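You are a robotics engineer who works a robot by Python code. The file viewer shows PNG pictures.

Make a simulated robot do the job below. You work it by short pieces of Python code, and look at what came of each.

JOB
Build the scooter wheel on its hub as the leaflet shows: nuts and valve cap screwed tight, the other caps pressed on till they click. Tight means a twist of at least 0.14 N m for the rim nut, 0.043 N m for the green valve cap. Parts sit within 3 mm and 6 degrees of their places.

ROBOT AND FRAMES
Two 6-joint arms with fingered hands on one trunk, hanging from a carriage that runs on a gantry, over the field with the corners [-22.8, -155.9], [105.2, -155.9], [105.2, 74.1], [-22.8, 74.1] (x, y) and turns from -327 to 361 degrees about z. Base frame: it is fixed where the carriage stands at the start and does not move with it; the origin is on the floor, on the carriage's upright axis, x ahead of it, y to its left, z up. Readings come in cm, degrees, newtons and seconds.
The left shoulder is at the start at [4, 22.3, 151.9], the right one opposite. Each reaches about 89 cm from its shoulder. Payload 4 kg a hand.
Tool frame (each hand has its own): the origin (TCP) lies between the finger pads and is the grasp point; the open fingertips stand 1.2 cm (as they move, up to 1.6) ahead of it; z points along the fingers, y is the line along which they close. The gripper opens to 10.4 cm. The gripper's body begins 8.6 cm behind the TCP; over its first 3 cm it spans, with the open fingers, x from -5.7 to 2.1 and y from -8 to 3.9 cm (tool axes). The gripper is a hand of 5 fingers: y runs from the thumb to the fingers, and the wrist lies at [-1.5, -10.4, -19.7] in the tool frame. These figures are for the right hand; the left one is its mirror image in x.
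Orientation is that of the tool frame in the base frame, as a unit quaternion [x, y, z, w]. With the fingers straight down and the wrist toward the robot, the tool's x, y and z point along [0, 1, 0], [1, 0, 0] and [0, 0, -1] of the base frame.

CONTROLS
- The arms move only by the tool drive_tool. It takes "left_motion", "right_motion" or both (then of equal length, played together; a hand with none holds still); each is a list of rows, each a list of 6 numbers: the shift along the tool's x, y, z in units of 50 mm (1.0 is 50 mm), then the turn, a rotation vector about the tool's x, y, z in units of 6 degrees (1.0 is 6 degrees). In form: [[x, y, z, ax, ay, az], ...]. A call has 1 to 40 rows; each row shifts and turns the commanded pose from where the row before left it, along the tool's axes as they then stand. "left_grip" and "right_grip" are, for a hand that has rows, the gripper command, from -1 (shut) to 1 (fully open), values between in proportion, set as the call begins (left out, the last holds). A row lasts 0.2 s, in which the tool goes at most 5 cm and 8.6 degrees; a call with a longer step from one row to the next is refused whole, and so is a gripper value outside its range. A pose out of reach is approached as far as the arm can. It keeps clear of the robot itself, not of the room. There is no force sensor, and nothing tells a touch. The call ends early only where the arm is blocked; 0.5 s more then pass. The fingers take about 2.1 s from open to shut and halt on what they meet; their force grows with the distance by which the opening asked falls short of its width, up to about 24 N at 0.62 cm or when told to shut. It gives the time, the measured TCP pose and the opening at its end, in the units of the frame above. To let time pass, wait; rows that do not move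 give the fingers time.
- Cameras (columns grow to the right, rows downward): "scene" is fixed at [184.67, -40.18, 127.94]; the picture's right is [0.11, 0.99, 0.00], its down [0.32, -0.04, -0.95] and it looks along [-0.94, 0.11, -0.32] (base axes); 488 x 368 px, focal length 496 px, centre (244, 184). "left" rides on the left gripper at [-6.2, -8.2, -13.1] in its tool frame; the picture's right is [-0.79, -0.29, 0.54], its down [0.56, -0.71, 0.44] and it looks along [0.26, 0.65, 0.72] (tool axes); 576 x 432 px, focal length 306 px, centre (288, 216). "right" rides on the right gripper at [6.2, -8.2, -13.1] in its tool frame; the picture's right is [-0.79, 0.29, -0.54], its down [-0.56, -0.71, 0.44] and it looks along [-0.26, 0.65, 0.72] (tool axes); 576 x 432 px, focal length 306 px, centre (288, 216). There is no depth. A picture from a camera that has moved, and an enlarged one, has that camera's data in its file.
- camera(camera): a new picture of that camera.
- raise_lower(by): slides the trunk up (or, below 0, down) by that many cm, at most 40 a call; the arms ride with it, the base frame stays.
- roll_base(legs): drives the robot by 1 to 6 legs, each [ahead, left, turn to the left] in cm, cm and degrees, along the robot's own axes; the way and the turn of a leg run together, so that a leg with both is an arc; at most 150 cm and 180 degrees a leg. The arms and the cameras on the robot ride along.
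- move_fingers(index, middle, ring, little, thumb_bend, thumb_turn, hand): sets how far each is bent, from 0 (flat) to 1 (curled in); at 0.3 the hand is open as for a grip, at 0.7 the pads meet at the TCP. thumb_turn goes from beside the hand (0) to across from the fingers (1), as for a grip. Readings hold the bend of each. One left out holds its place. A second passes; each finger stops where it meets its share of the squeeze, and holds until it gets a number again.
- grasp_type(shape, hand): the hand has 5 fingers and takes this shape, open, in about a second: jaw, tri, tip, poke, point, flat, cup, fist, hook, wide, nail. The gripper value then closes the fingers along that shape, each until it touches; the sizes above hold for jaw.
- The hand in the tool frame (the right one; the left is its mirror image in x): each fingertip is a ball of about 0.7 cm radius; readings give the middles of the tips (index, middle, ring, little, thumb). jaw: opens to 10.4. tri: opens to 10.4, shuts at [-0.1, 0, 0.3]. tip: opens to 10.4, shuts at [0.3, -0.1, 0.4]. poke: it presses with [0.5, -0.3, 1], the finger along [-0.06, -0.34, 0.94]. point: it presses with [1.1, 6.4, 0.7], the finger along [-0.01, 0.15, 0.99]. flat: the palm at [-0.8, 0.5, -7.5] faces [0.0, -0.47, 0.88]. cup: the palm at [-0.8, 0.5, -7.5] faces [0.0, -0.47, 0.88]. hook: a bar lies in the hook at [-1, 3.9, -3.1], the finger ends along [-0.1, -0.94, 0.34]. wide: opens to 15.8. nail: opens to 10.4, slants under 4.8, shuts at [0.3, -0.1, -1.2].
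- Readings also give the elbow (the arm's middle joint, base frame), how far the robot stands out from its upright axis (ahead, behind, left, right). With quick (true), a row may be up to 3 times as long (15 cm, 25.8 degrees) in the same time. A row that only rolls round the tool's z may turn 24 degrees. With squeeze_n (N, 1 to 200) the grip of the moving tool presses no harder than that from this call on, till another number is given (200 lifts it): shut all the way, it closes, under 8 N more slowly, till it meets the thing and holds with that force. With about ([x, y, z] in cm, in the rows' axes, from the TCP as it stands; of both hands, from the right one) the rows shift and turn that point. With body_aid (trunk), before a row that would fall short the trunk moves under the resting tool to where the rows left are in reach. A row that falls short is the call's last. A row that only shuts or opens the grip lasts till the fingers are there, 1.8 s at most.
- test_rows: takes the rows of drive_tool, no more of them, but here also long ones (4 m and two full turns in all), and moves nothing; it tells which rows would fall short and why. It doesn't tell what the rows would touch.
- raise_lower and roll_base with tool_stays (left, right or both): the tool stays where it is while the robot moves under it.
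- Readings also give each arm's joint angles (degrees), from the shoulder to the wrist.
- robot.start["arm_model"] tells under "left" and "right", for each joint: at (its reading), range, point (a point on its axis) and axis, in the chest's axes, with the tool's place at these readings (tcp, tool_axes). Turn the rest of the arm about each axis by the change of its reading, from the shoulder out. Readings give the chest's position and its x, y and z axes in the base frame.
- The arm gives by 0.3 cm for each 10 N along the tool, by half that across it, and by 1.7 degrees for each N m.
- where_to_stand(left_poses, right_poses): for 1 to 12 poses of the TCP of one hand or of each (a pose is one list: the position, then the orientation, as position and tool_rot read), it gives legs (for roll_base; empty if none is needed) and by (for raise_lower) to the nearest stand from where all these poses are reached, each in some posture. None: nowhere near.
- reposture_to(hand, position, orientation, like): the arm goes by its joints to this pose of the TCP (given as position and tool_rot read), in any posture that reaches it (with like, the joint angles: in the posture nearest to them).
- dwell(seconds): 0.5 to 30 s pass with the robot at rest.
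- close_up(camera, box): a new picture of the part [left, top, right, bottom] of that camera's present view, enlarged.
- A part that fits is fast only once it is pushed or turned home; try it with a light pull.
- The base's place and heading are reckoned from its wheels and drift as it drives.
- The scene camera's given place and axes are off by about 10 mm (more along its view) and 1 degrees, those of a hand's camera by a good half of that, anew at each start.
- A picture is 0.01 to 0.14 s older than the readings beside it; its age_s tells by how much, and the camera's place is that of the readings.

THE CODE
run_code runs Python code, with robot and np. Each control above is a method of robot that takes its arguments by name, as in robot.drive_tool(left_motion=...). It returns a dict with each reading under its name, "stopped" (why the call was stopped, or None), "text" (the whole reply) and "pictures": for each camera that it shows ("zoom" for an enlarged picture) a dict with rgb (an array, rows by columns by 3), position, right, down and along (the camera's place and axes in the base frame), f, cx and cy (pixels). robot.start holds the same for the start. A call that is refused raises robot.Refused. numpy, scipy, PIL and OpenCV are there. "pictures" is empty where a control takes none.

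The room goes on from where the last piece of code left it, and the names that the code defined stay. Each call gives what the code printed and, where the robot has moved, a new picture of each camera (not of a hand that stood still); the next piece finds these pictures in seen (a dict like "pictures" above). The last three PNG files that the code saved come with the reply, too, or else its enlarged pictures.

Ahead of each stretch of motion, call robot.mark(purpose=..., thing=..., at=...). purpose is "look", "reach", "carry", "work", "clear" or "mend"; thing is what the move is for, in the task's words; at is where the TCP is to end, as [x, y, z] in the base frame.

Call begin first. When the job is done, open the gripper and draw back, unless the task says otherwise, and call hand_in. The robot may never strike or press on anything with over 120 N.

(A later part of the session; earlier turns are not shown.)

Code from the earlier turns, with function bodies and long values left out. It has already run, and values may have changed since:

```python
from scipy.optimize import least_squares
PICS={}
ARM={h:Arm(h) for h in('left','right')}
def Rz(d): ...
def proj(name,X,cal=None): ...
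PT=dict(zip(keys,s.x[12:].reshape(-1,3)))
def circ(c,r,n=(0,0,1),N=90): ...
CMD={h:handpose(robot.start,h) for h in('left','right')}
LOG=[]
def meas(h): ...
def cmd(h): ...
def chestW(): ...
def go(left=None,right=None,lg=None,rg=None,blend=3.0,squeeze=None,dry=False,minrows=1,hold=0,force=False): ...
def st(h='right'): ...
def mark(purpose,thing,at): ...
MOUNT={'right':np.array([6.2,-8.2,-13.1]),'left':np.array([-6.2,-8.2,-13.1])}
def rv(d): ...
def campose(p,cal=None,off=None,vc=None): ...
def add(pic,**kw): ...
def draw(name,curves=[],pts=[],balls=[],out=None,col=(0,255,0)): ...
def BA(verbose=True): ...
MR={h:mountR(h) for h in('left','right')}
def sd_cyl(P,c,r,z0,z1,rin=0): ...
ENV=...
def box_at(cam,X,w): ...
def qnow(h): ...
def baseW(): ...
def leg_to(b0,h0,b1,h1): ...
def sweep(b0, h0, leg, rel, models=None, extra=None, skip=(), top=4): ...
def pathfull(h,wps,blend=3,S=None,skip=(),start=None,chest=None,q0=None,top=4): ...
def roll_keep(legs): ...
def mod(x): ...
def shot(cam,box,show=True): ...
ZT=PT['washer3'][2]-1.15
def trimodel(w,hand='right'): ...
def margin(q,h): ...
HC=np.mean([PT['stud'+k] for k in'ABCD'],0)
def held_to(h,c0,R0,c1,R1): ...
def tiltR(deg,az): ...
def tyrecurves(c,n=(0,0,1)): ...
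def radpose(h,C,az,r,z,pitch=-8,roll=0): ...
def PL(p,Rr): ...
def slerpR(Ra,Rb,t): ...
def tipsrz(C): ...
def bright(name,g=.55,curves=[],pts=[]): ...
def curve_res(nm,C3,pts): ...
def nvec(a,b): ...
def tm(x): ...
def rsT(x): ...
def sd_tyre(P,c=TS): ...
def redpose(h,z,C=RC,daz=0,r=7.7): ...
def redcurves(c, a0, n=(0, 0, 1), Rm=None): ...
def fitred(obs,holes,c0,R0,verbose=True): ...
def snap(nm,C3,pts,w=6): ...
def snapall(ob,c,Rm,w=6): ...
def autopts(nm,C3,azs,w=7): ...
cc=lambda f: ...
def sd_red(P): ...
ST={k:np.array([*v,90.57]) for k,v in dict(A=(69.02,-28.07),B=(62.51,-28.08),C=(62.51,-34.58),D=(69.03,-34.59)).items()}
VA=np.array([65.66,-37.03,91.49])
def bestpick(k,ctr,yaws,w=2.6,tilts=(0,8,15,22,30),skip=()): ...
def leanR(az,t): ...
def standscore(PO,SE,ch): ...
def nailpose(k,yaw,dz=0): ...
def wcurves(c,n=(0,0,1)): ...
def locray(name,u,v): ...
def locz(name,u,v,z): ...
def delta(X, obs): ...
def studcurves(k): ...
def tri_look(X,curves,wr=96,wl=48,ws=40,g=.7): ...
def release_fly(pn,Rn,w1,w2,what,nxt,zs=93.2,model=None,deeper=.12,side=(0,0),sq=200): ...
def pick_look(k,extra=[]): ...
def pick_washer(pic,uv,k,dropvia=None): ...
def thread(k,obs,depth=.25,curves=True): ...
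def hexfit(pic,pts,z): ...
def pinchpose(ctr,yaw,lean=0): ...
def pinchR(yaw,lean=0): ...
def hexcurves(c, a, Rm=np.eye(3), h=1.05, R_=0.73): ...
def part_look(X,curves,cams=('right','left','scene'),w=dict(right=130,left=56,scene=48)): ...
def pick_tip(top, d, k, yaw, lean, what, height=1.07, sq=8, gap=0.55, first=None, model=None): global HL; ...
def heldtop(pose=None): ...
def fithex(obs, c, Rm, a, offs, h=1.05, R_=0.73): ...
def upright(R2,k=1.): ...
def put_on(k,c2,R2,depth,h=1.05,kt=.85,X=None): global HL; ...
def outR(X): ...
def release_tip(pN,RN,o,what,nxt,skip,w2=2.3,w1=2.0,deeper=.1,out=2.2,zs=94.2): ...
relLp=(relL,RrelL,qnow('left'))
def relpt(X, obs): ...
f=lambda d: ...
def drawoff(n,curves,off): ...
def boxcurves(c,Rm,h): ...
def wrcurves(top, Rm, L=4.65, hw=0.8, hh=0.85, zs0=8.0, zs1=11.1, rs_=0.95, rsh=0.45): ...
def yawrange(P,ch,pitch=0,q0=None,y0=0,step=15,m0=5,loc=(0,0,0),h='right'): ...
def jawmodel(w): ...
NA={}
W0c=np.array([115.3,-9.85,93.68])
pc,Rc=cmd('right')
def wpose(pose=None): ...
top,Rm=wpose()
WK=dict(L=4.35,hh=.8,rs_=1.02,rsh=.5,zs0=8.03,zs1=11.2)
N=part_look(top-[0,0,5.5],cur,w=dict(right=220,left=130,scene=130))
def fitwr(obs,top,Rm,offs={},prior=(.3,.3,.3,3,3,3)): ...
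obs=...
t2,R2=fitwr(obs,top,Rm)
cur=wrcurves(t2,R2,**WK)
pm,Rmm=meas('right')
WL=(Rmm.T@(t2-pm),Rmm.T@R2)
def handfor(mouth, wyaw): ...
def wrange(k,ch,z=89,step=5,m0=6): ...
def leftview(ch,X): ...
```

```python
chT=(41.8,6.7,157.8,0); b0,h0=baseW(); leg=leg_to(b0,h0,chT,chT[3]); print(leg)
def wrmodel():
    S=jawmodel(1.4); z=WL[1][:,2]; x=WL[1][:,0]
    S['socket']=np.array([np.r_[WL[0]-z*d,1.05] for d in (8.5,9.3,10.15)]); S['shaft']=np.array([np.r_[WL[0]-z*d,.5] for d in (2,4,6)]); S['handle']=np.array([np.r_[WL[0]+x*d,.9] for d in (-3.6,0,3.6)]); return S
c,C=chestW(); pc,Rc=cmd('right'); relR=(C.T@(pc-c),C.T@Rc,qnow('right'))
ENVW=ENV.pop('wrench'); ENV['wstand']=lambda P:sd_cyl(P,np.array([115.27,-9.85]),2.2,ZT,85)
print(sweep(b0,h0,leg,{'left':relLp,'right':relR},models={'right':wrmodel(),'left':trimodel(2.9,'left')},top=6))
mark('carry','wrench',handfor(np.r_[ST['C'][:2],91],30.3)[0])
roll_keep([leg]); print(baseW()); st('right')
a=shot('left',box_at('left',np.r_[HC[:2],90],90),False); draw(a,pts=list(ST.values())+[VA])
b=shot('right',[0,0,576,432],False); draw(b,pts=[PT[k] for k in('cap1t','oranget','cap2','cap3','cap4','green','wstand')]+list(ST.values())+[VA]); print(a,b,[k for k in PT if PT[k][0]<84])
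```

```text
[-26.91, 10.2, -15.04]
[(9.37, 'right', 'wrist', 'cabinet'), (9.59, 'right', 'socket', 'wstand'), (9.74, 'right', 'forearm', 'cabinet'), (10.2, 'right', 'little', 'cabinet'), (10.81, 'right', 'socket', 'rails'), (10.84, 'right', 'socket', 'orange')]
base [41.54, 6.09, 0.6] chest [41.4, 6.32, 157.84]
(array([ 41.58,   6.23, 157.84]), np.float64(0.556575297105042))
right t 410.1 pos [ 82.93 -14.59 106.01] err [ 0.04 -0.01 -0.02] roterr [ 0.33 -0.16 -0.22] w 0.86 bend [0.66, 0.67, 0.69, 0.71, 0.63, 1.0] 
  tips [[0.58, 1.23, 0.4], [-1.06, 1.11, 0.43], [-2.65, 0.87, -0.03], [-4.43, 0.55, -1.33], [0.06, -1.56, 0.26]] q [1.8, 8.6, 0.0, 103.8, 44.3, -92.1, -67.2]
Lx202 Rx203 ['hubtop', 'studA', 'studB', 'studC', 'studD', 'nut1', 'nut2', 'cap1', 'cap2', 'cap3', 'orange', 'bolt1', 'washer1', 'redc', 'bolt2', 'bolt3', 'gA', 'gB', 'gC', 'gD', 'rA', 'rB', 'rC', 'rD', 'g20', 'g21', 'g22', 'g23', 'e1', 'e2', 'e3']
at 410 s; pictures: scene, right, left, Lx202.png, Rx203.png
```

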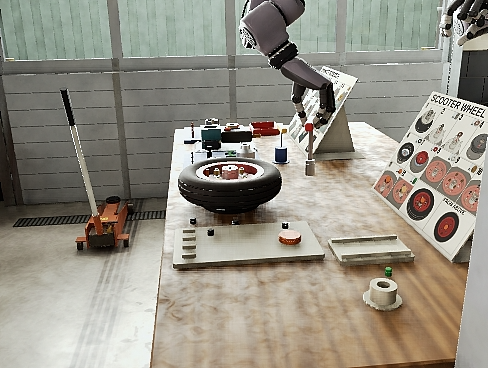

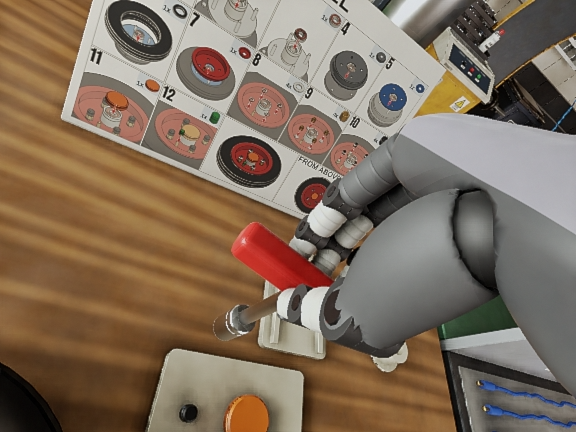

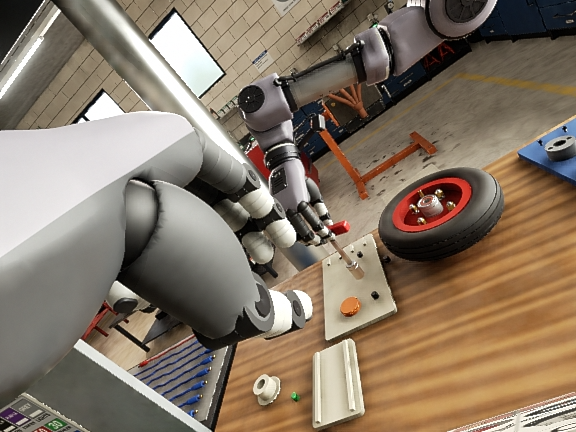

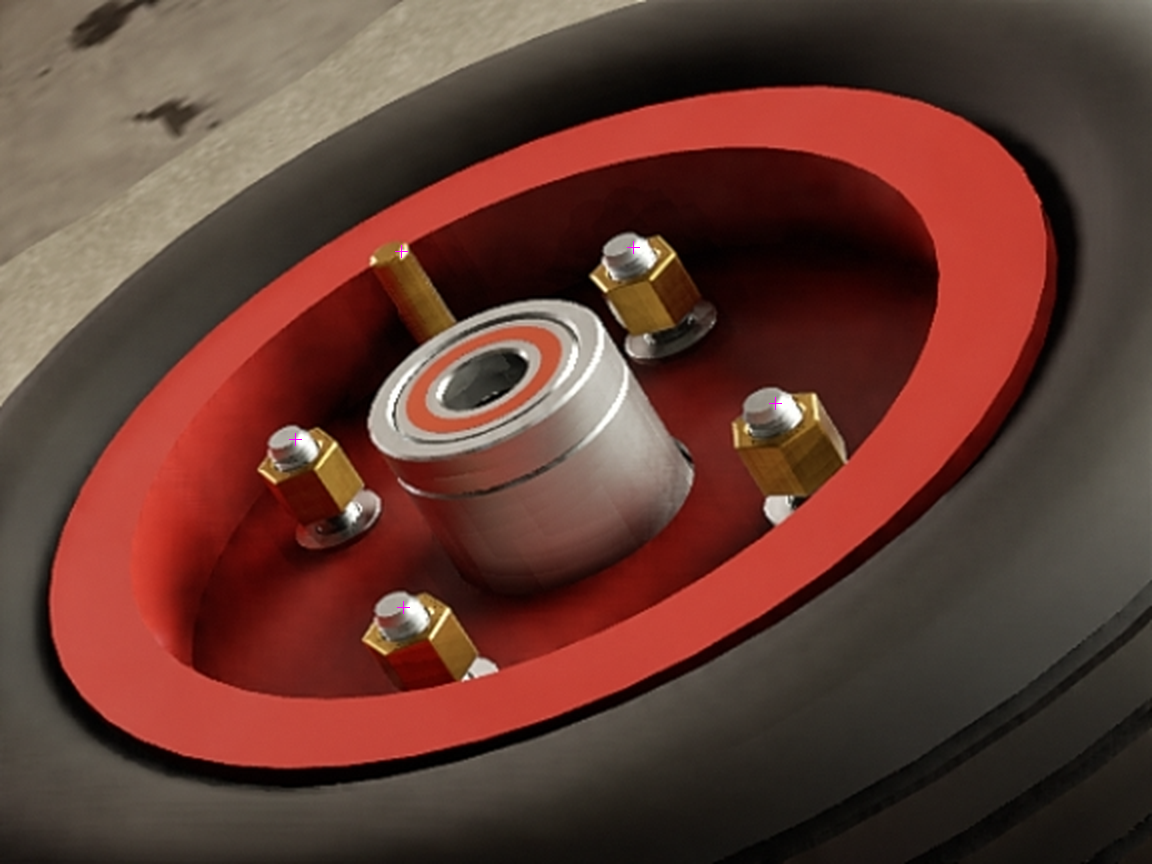

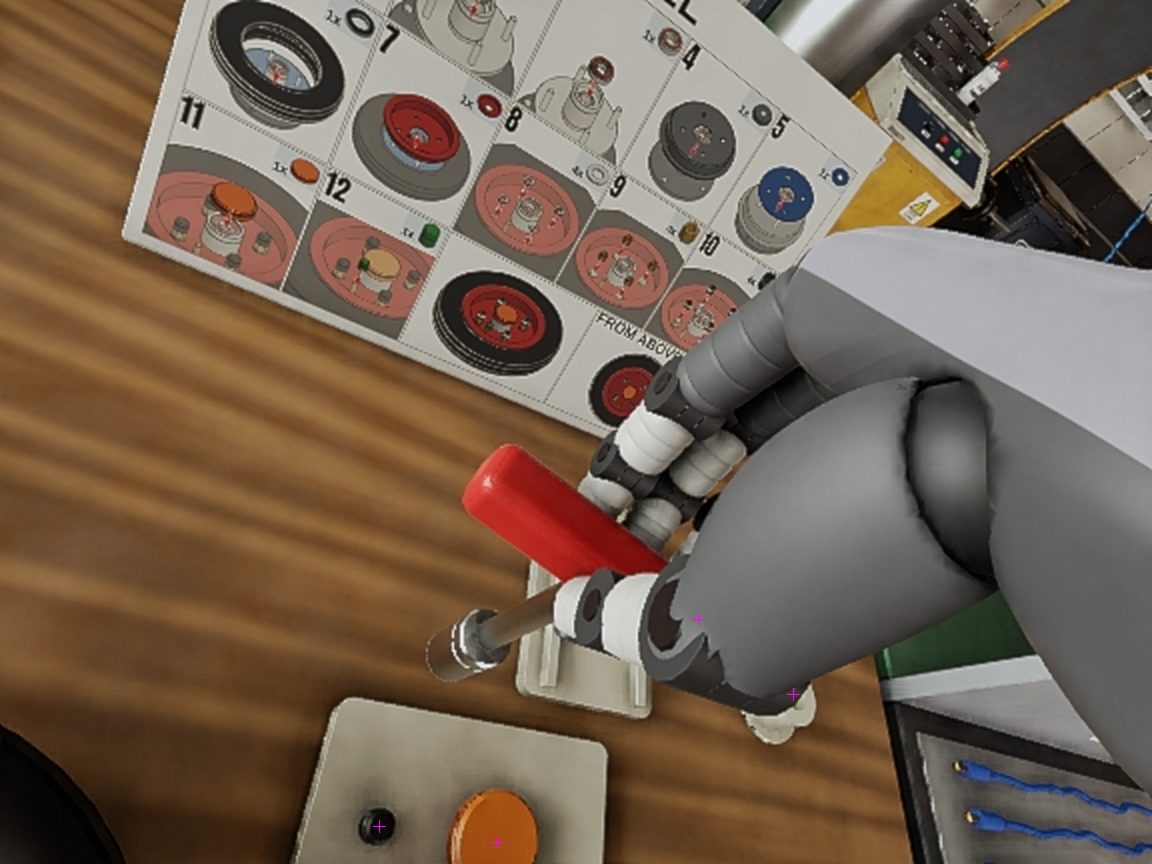

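```python
print({k:PT[k].round(2) for k in('studA','studB','studC','studD')},ST)
a=shot('left',[240,285,400,405],False); draw(a,pts=[PT[k] for k in('cap1t','oranget','green','wstand')])
b=shot('right',[165,375,285,432],False); draw(b,pts=[PT[k] for k in('cap1t','oranget')]); print(a,b)
```

```text
{'studA': array([ 69.01, -28.06,  90.57]), 'studB': array([ 62.5 , -28.08,  90.56]), 'studC': array([ 62.5 , -34.58,  90.57]), 'studD': array([ 69.01, -34.58,  90.57])} {'A': array([ 69.01, -28.08,  90.57]), 'B': array([ 62.5 , -28.09,  90.57]), 'C': array([ 62.5 , -34.59,  90.57]), 'D': array([ 69.01, -34.59,  90.57])}
Lx204 Rx205
at 410 s; pictures: Lx204.png, Rx205.png
```

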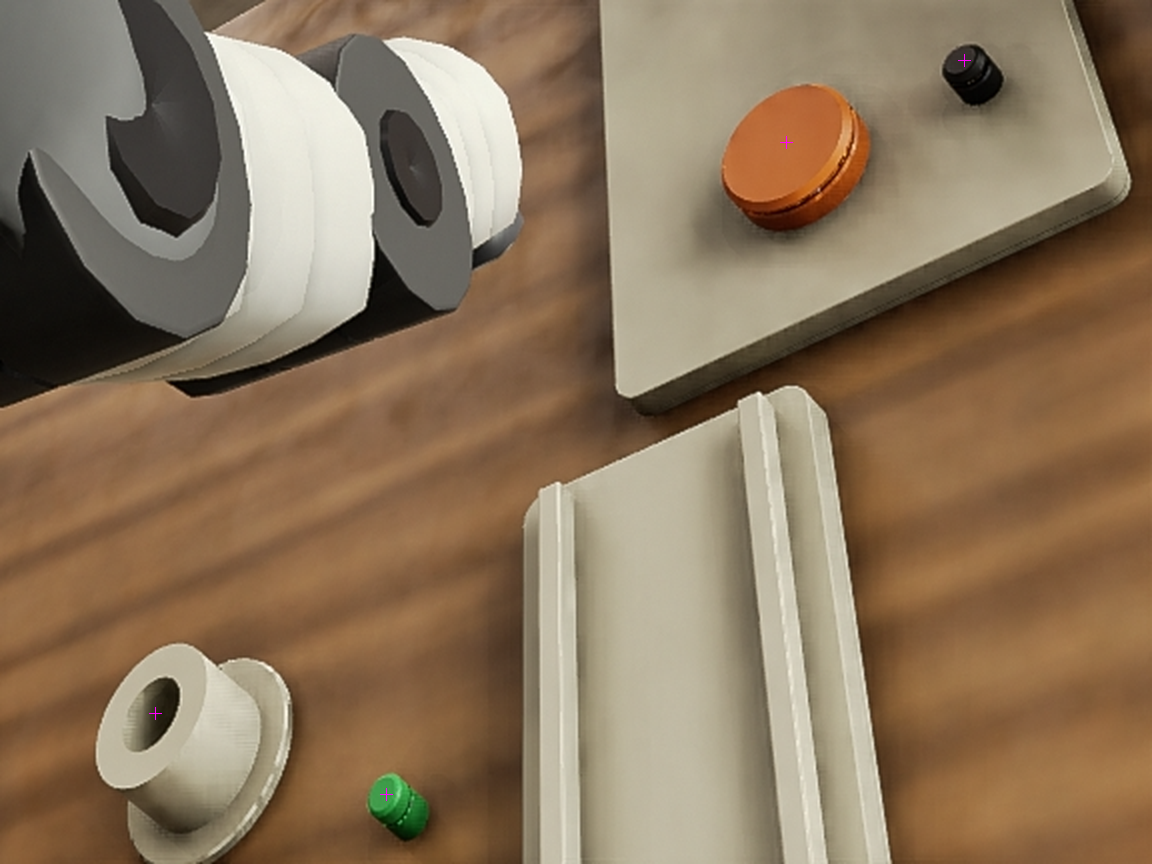

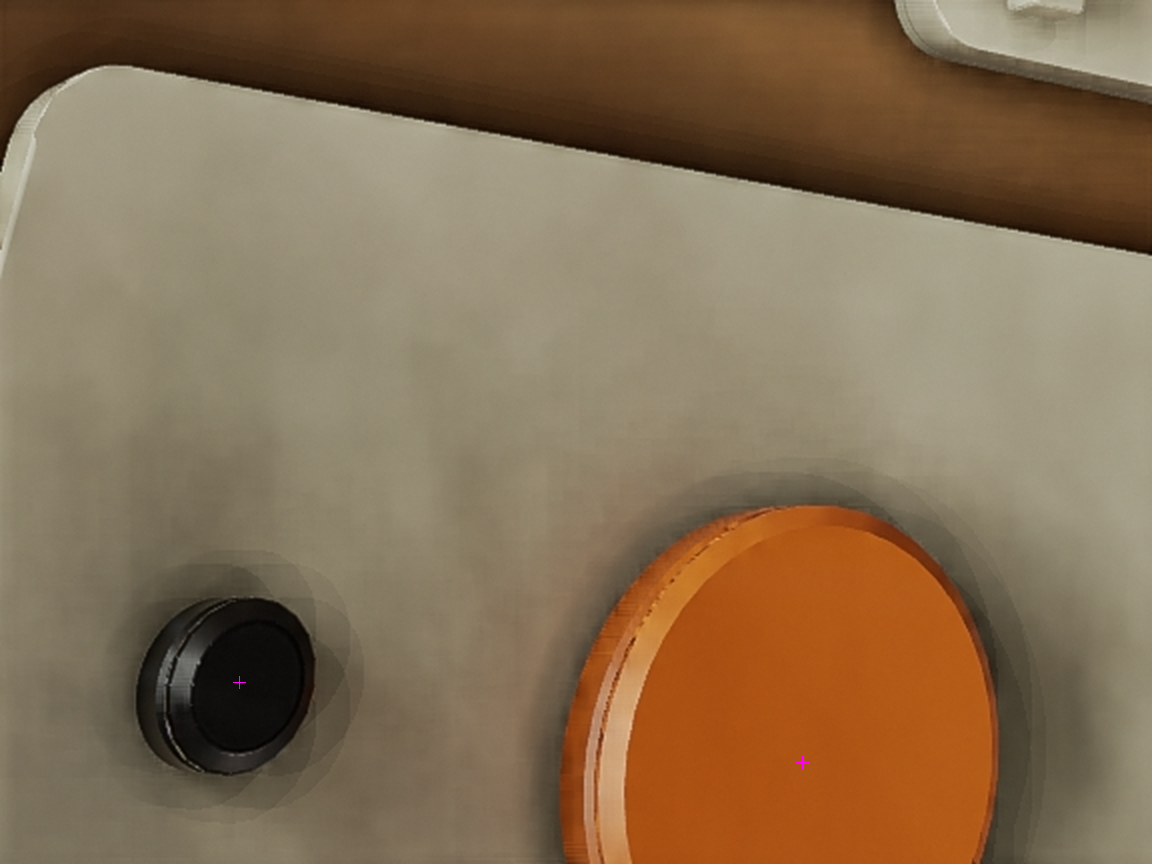

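```python
add('Lx202',studC=(620,243),studB=(761,399),studA=(392,603),studD=(286,436)); add('Lx204',green=(384,793),wstand=(153,715),oranget=(783,141),cap1t=(961,60)); add('Rx205',cap1t=(247,685),oranget=(808,762))
BA()
pc,Rc=cmd('right'); XC=ST['C']
p1,R1=handfor(np.r_[XC[:2],93.8],30.3); p2,_=handfor(np.r_[XC[:2],91.05],30.3)
Wr=[(p1,R1,4),(p2,R1,1.2)]
Q=pathfull('right',Wr,1.5,wrmodel()); print(Q[-1].round(),margin(Q[-1],'right'))
go(right=Wr,blend=1.5,hold=1); st('right')
def wlook(k,w=dict(right=110,left=60,scene=56),z=90.5):
    top,Rm=wpose(); X=np.r_[ST[k][:2],z]
    return part_look(X,wrcurves(top,Rm,**WK)[-2:]+[circ(ST[k],.27,(0,0,1),25)]+hexcurves(np.r_[ST[k][:2],NZ[k]],NA[k])[:2],w=w)
NZ={k:90.1 for k in 'ABCD'}
N=wlook('C')
```

```text
tip b2 [-0.05, -2.72, 0.27] [ 0.11 -0.1 ]
rms 0.5438458308229236
scene [ 0.    0.37 -0.66 -0.2  -0.47  0.91] +- [0.27 0.1  0.16 0.05 0.1  0.06]
right [-0.71  0.19  0.29 -0.03 -0.03  0.04] +- [0.03 0.03 0.03 0.05 0.05 0.05]
left [ 0.1   0.53 -0.25  0.3   0.48  0.2 ] +- [0.05 0.04 0.05 0.06 0.06 0.06]
stand 17 [0.11 0.06 0.   0.05] +- [0.14 0.15 0.02 0.15]
stand 18 [ 0.11  0.22 -0.   -0.17] +- [0.15 0.15 0.02 0.16]
('left', 401.3) [ 0.02  0.01  0.02 -0.04 -0.02  0.  ]
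('right', 401.3) [-0.02 -0.01 -0.01 -0.03  0.01  0.05]
('left', 410.1) [-0.    0.   -0.02  0.05 -0.02 -0.01]
('right', 410.1) [ 0.   -0.    0.01 -0.01 -0.02 -0.  ]
right rows 11 ikerr 0 qmin [ -23.    9.  103.   45.  -97. -118.] qmax [  2.  49. 109.  80. -93. -68.] [(0.33, 'socket', 'studs'), (0.95, 'socket', 'nC'), (1.56, 'socket', 'post'), (2.82, 'socket', 'tyre')]
[ -21.   44.  103.   74.  -97. -118.] 18.24018087583977
right t 413.6 pos [ 62.04 -34.46 102.22] err [-0.02  0.13 -0.28] roterr [ 0.55 -0.21 -0.12] w 0.86 bend [0.66, 0.67, 0.69, 0.71, 0.63, 1.0] 
  tips [[0.58, 1.23, 0.4], [-1.06, 1.11, 0.43], [-2.65, 0.87, -0.03], [-4.43, 0.55, -1.33], [0.06, -1.56, 0.26]] q [-21.3, 44.3, 0.0, 103.0, 74.7, -96.2, -118.3]
['Rx206', 'Lx207', 'Sx208'] [[593.0, 433.0], [510.0, 457.0], [497.0, 383.0]]
at 414 s; pictures: scene, right, Rx206.png, Lx207.png, Sx208.png
```

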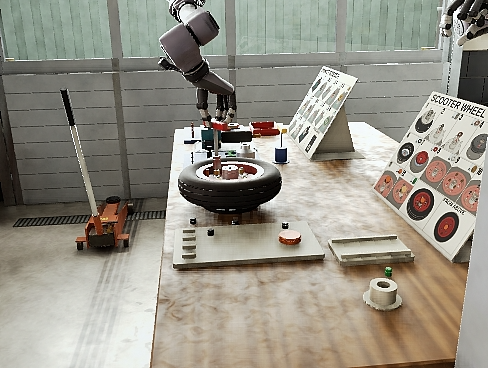

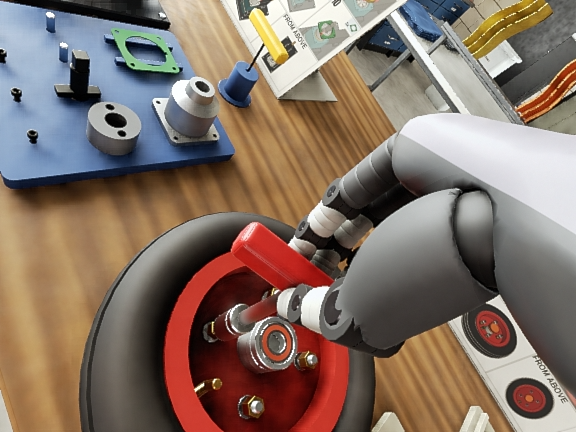

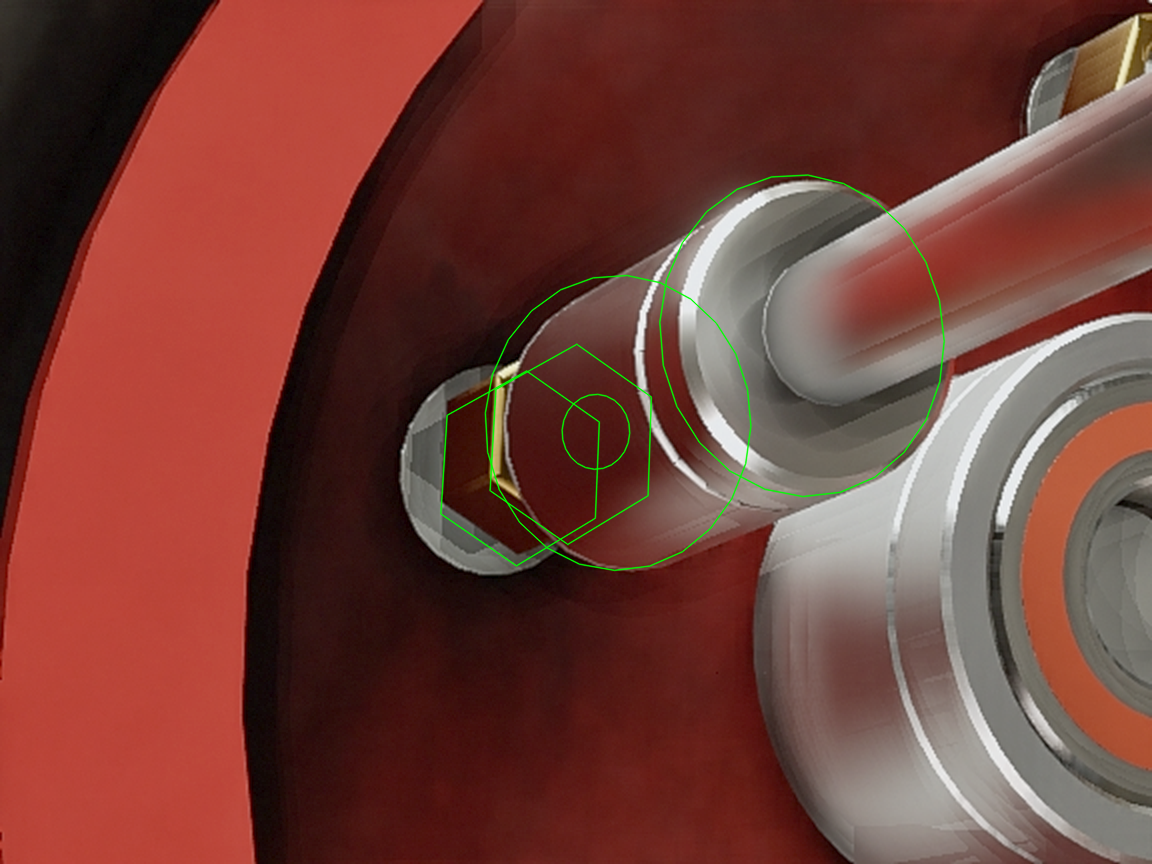

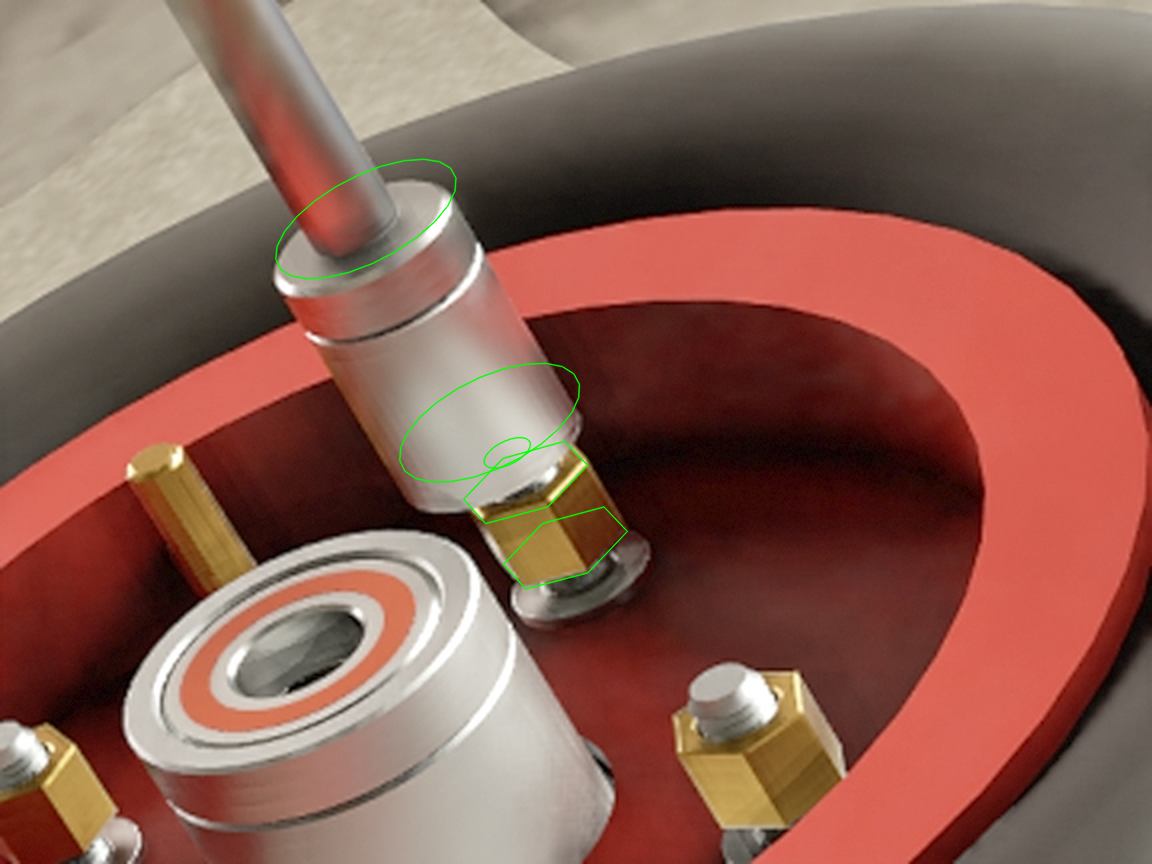

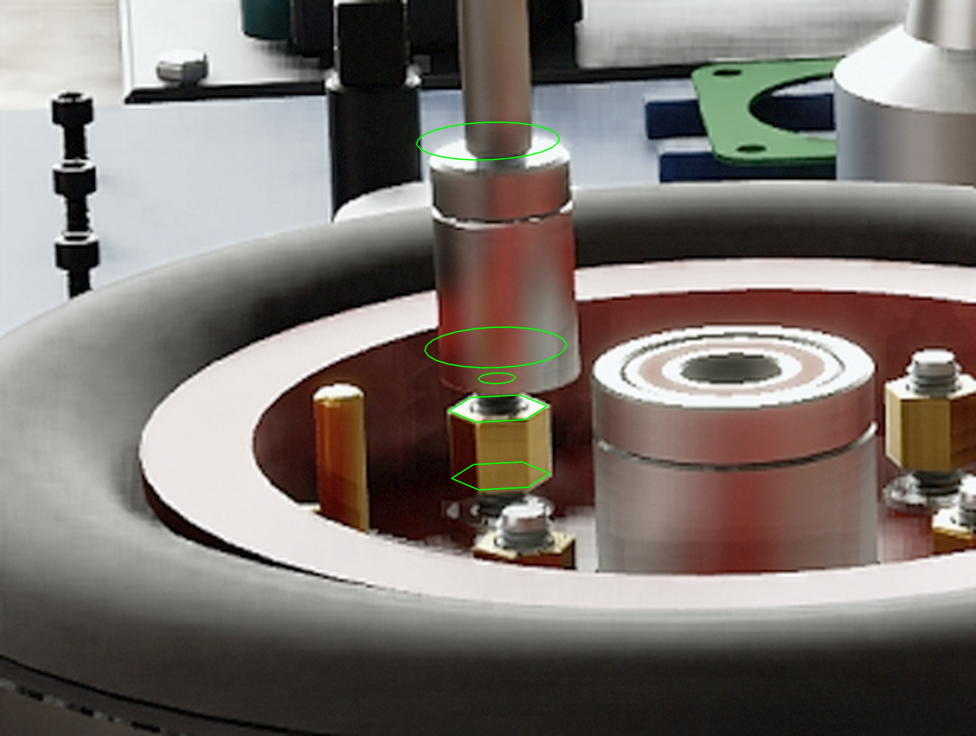

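```python
top,Rm=wpose(meas('right'))
offs={'Rx206':np.array([3,-8]),'Lx207':np.array([-2,-4]),'Sx208':np.array([1.5,0])}
obs=[('Rx206','s0',820,338),('Rx206','s1',638,424),('Lx207','s0',362,238),('Lx207','s1',495,454),('Sx208','s0',500,153),('Sx208','s1',509,374)]
print('by readings',top.round(2),(top-Rm[:,2]*11.2).round(2),np.degrees(Rm[:2,2]).round(2))
t2,R2=fitwr(obs,top,Rm,offs,prior=(.2,.2,.2,.7,.7,1))
for n in N: drawoff(n,wrcurves(t2,R2,**WK)[-2:]+hexcurves(np.r_[ST['C'][:2],90.1],NA['C'])[:2],offs[n])
print(ST['C'])
```

```text
by readings [ 62.48 -34.45 101.97] [ 62.52 -34.34  90.77] [-0.22 -0.55]
handle [ 62.58 -34.52 102.  ] mouth [ 62.64 -34.41  90.8 ] tilt [-0.31 -0.56] yaw 30.2 res [-0.4  0.1  0.1  0.   1.4  1.  -1.2 -1.9  0.1  1.9  0.4 -2.4  0.5 -0.4  0.1  0.  -0.1 -0. ]
[ 62.5  -34.59  90.57]
at 414 s; pictures: Rx206.png, Lx207.png, Sx208.png
```

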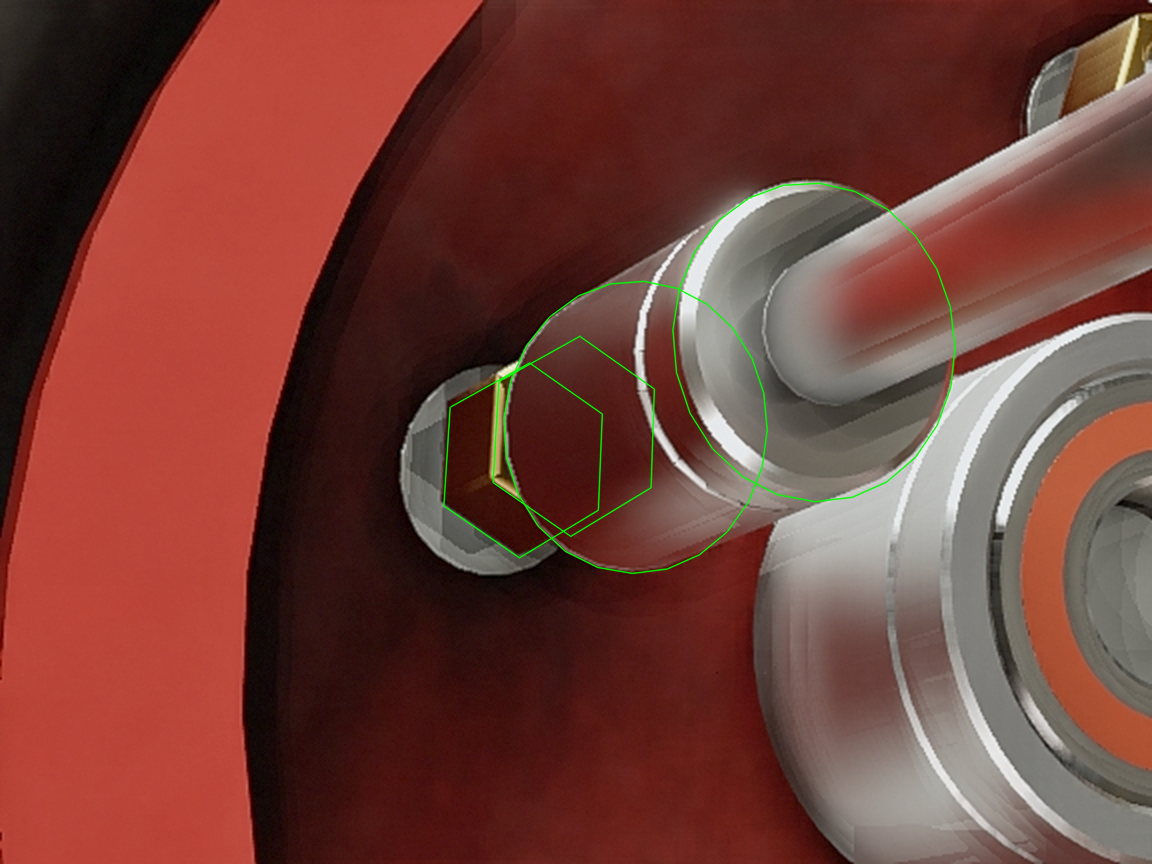

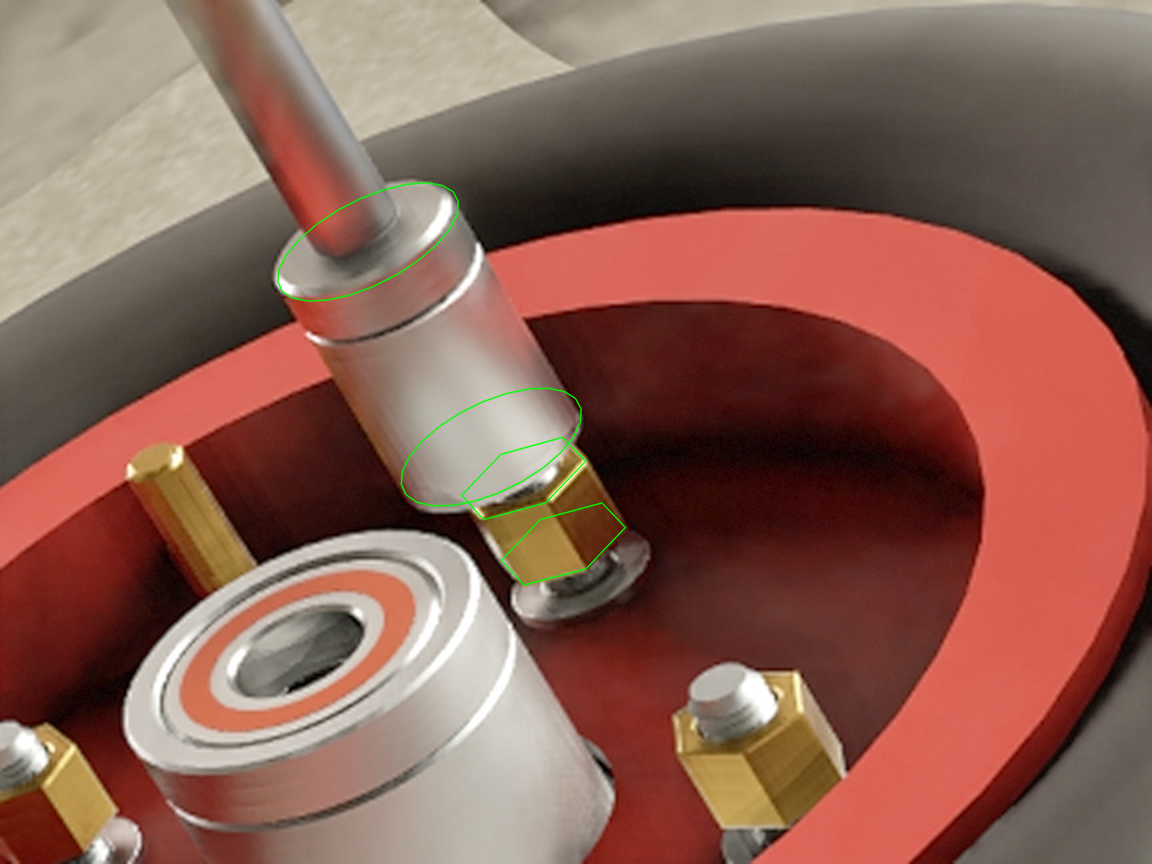

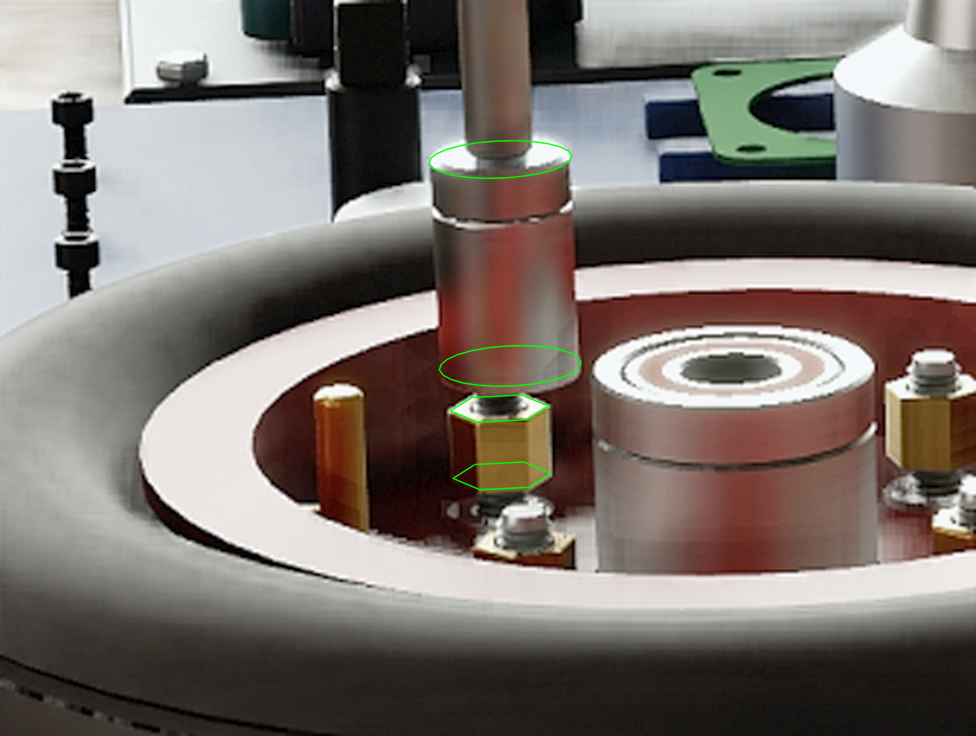

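```python
WK['zs1']=11.28
BIAS=np.array([.14,.17,-.33])
def wgo(k,z,az,bias=None): return handfor(np.r_[ST[k][:2],z]-(BIAS if bias is None else bias),az)
mark('work','nut',wgo('C',88.9,30.3)[0])
go(right=[(*wgo('C',90.45,30.3),.3),(*wgo('C',89.75,30.3),.25)],blend=.05,hold=1); st('right')
def wlook(k,w=dict(right=110,left=60,scene=56),z=90.3):
    top,Rm=wpose(meas('right')); X=np.r_[ST[k][:2],z]; print('mouth by readings',(top-Rm[:,2]*11.28).round(2),'tilt',np.degrees(Rm[:2,2]).round(2),'az',np.degrees(np.arctan2(Rm[1,0],Rm[0,0])).round(1))
    return part_look(X,wrcurves(top,Rm,**WK)[-2:]+hexcurves(np.r_[ST[k][:2],NZ[k]],NA[k],h=1.1)[1:2],w=w)
N=wlook('C')
```

```text
right t 414.7 pos [ 62.09 -34.85 101.68] err [ 0.17 -0.09  0.15] roterr [ 0.44 -0.25 -0.01] w 0.87 bend [0.66, 0.67, 0.69, 0.71, 0.63, 1.0] 
  tips [[0.61, 1.08, 0.42], [-1.06, 1.11, 0.43], [-2.65, 0.87, -0.03], [-4.43, 0.55, -1.33], [-0.14, -1.66, 0.32]] q [-20.8, 43.2, 0.0, 101.5, 73.6, -96.5, -119.7]
mouth by readings [ 62.57 -34.75  90.15] tilt [-0.25 -0.44] az 30.3
['Rx209', 'Lx210', 'Sx211'] [[593.0, 431.0], [523.0, 451.0], [498.0, 378.0]]
at 415 s; pictures: scene, right, Rx209.png, Lx210.png, Sx211.png
```

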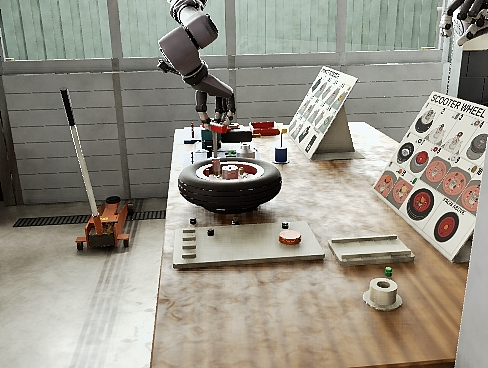

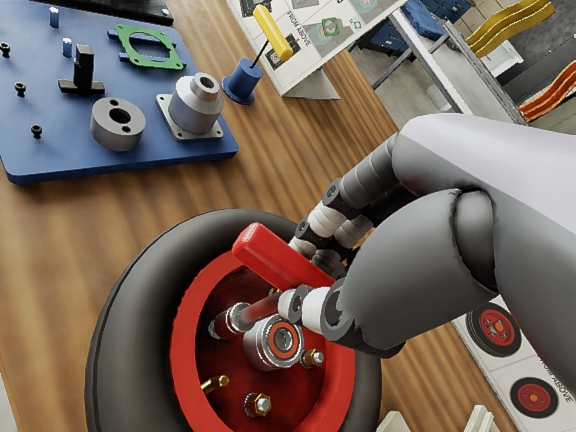

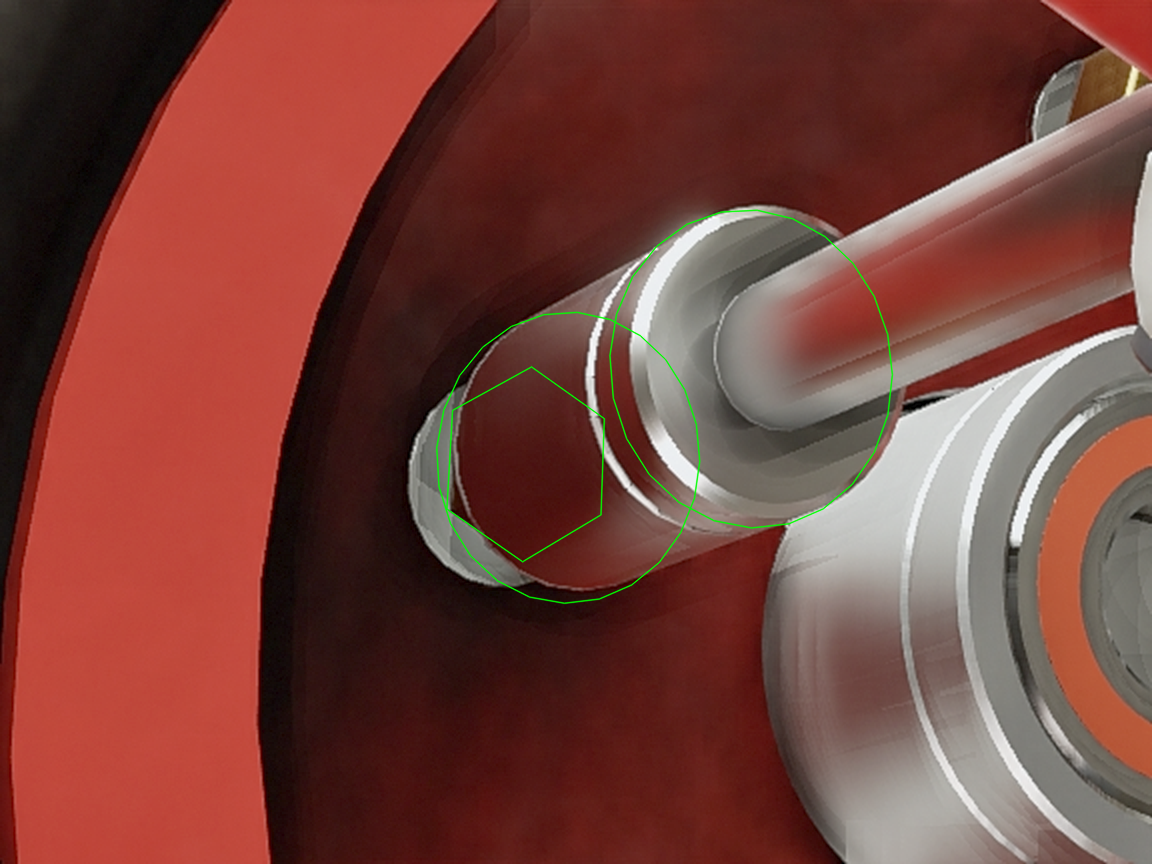

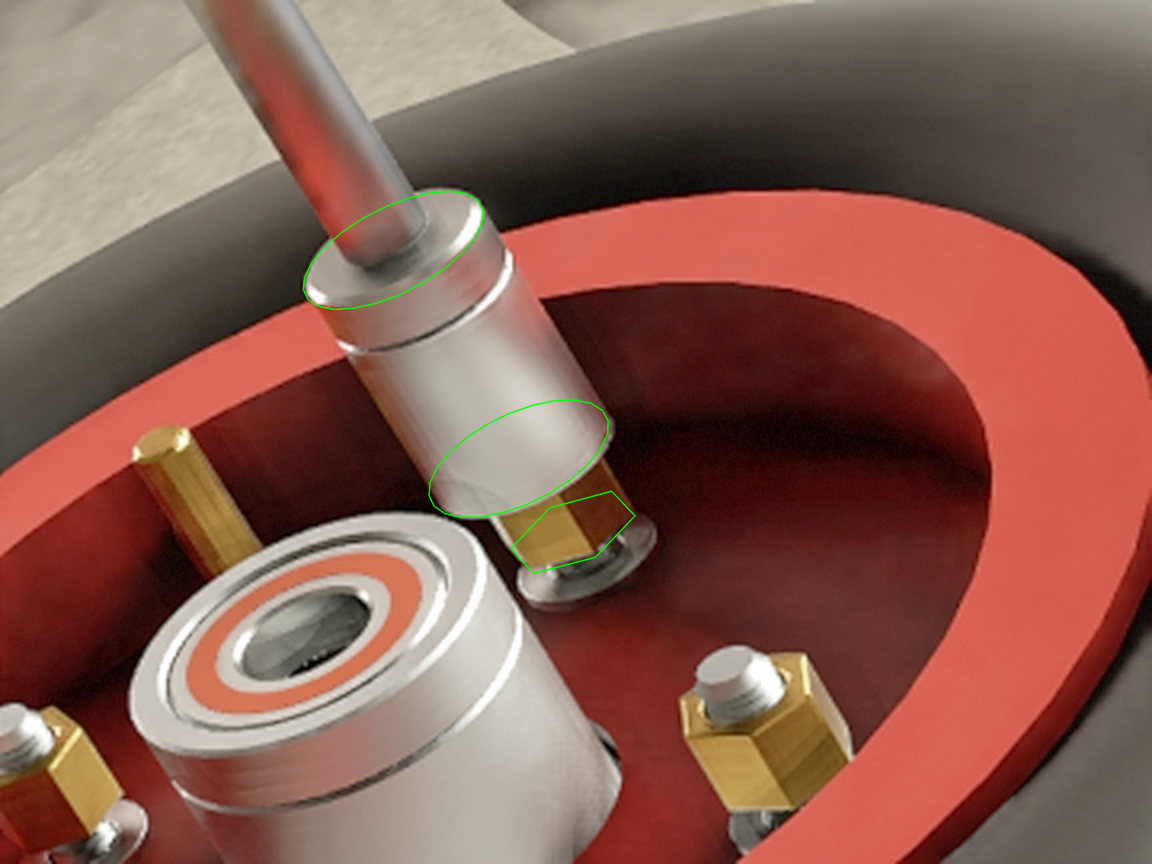

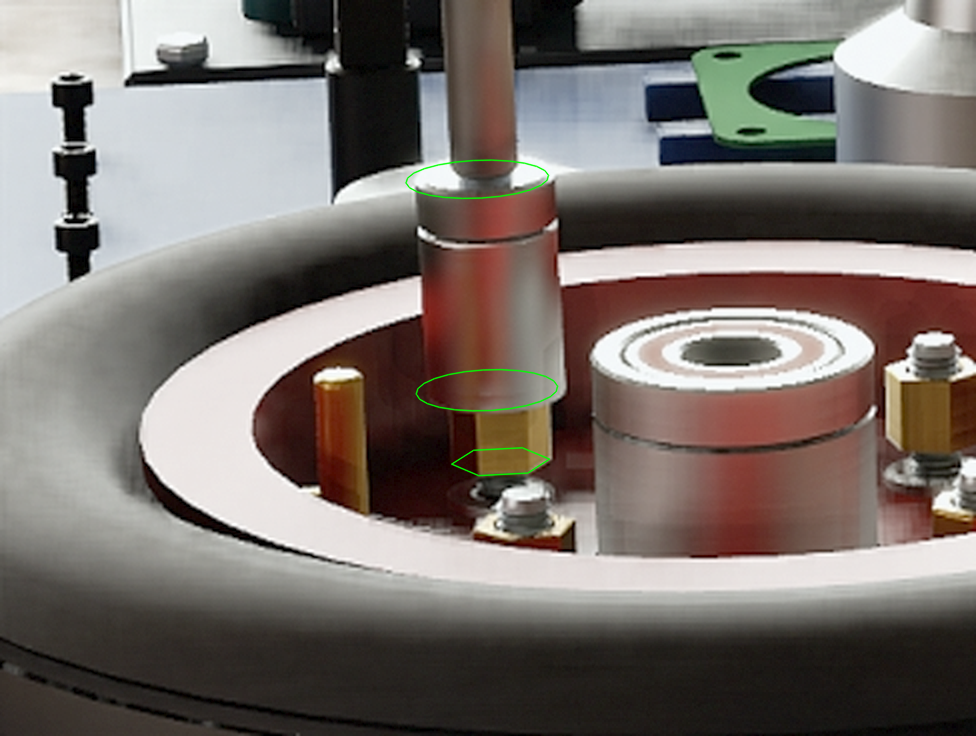

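```python
def full(n,u,v):
    p=PICS[n]; return np.round([(u/p['scale']-p['cx'])/p['f']*306+288,(v/p['scale']-p['cy'])/p['f']*306+216],2)
print(full('Rx199',495,487),full('Rx206',820,338),full('Rx209',771,364))
print(full('Rx199',398,531),full('Rx206',638,424),full('Rx209',586,445))
for r in LOG[-4:]: print(r['clock'],r['right_position'],r['chest position'],r['right_joint angles'])
print(CMD['right'][0])
a=shot('scene',box_at('scene',np.r_[ST['C'][:2],89.8],24)); b=shot('left',box_at('left',np.r_[ST['C'][:2],89.8],24))
```

```text
[242.55 318.03] [243.29 319.04] [243.61 317.51]
[224.02 326.43] [225.91 327.25] [225.95 325.24]
407.8 [114.77, -9.99, 106.01] [69.49, -0.04, 157.83] [1.7, 8.6, 0.0, 103.8, 44.2, -92.1, -67.1]
410.1 [82.81, -14.65, 106.01] [41.4, 6.32, 157.84] [1.8, 8.6, 0.0, 103.8, 44.3, -92.1, -67.2]
413.6 [62.05, -34.62, 102.22] [41.36, 6.34, 157.84] [-21.3, 44.3, 0.0, 103.0, 74.7, -96.2, -118.3]
414.7 [62.1, -35.01, 101.68] [41.38, 6.3, 157.86] [-20.8, 43.2, 0.0, 101.5, 73.6, -96.5, -119.7]
[ 61.93 -34.92 101.53]
at 415 s; pictures: Sx212.png, Lx213.png
```

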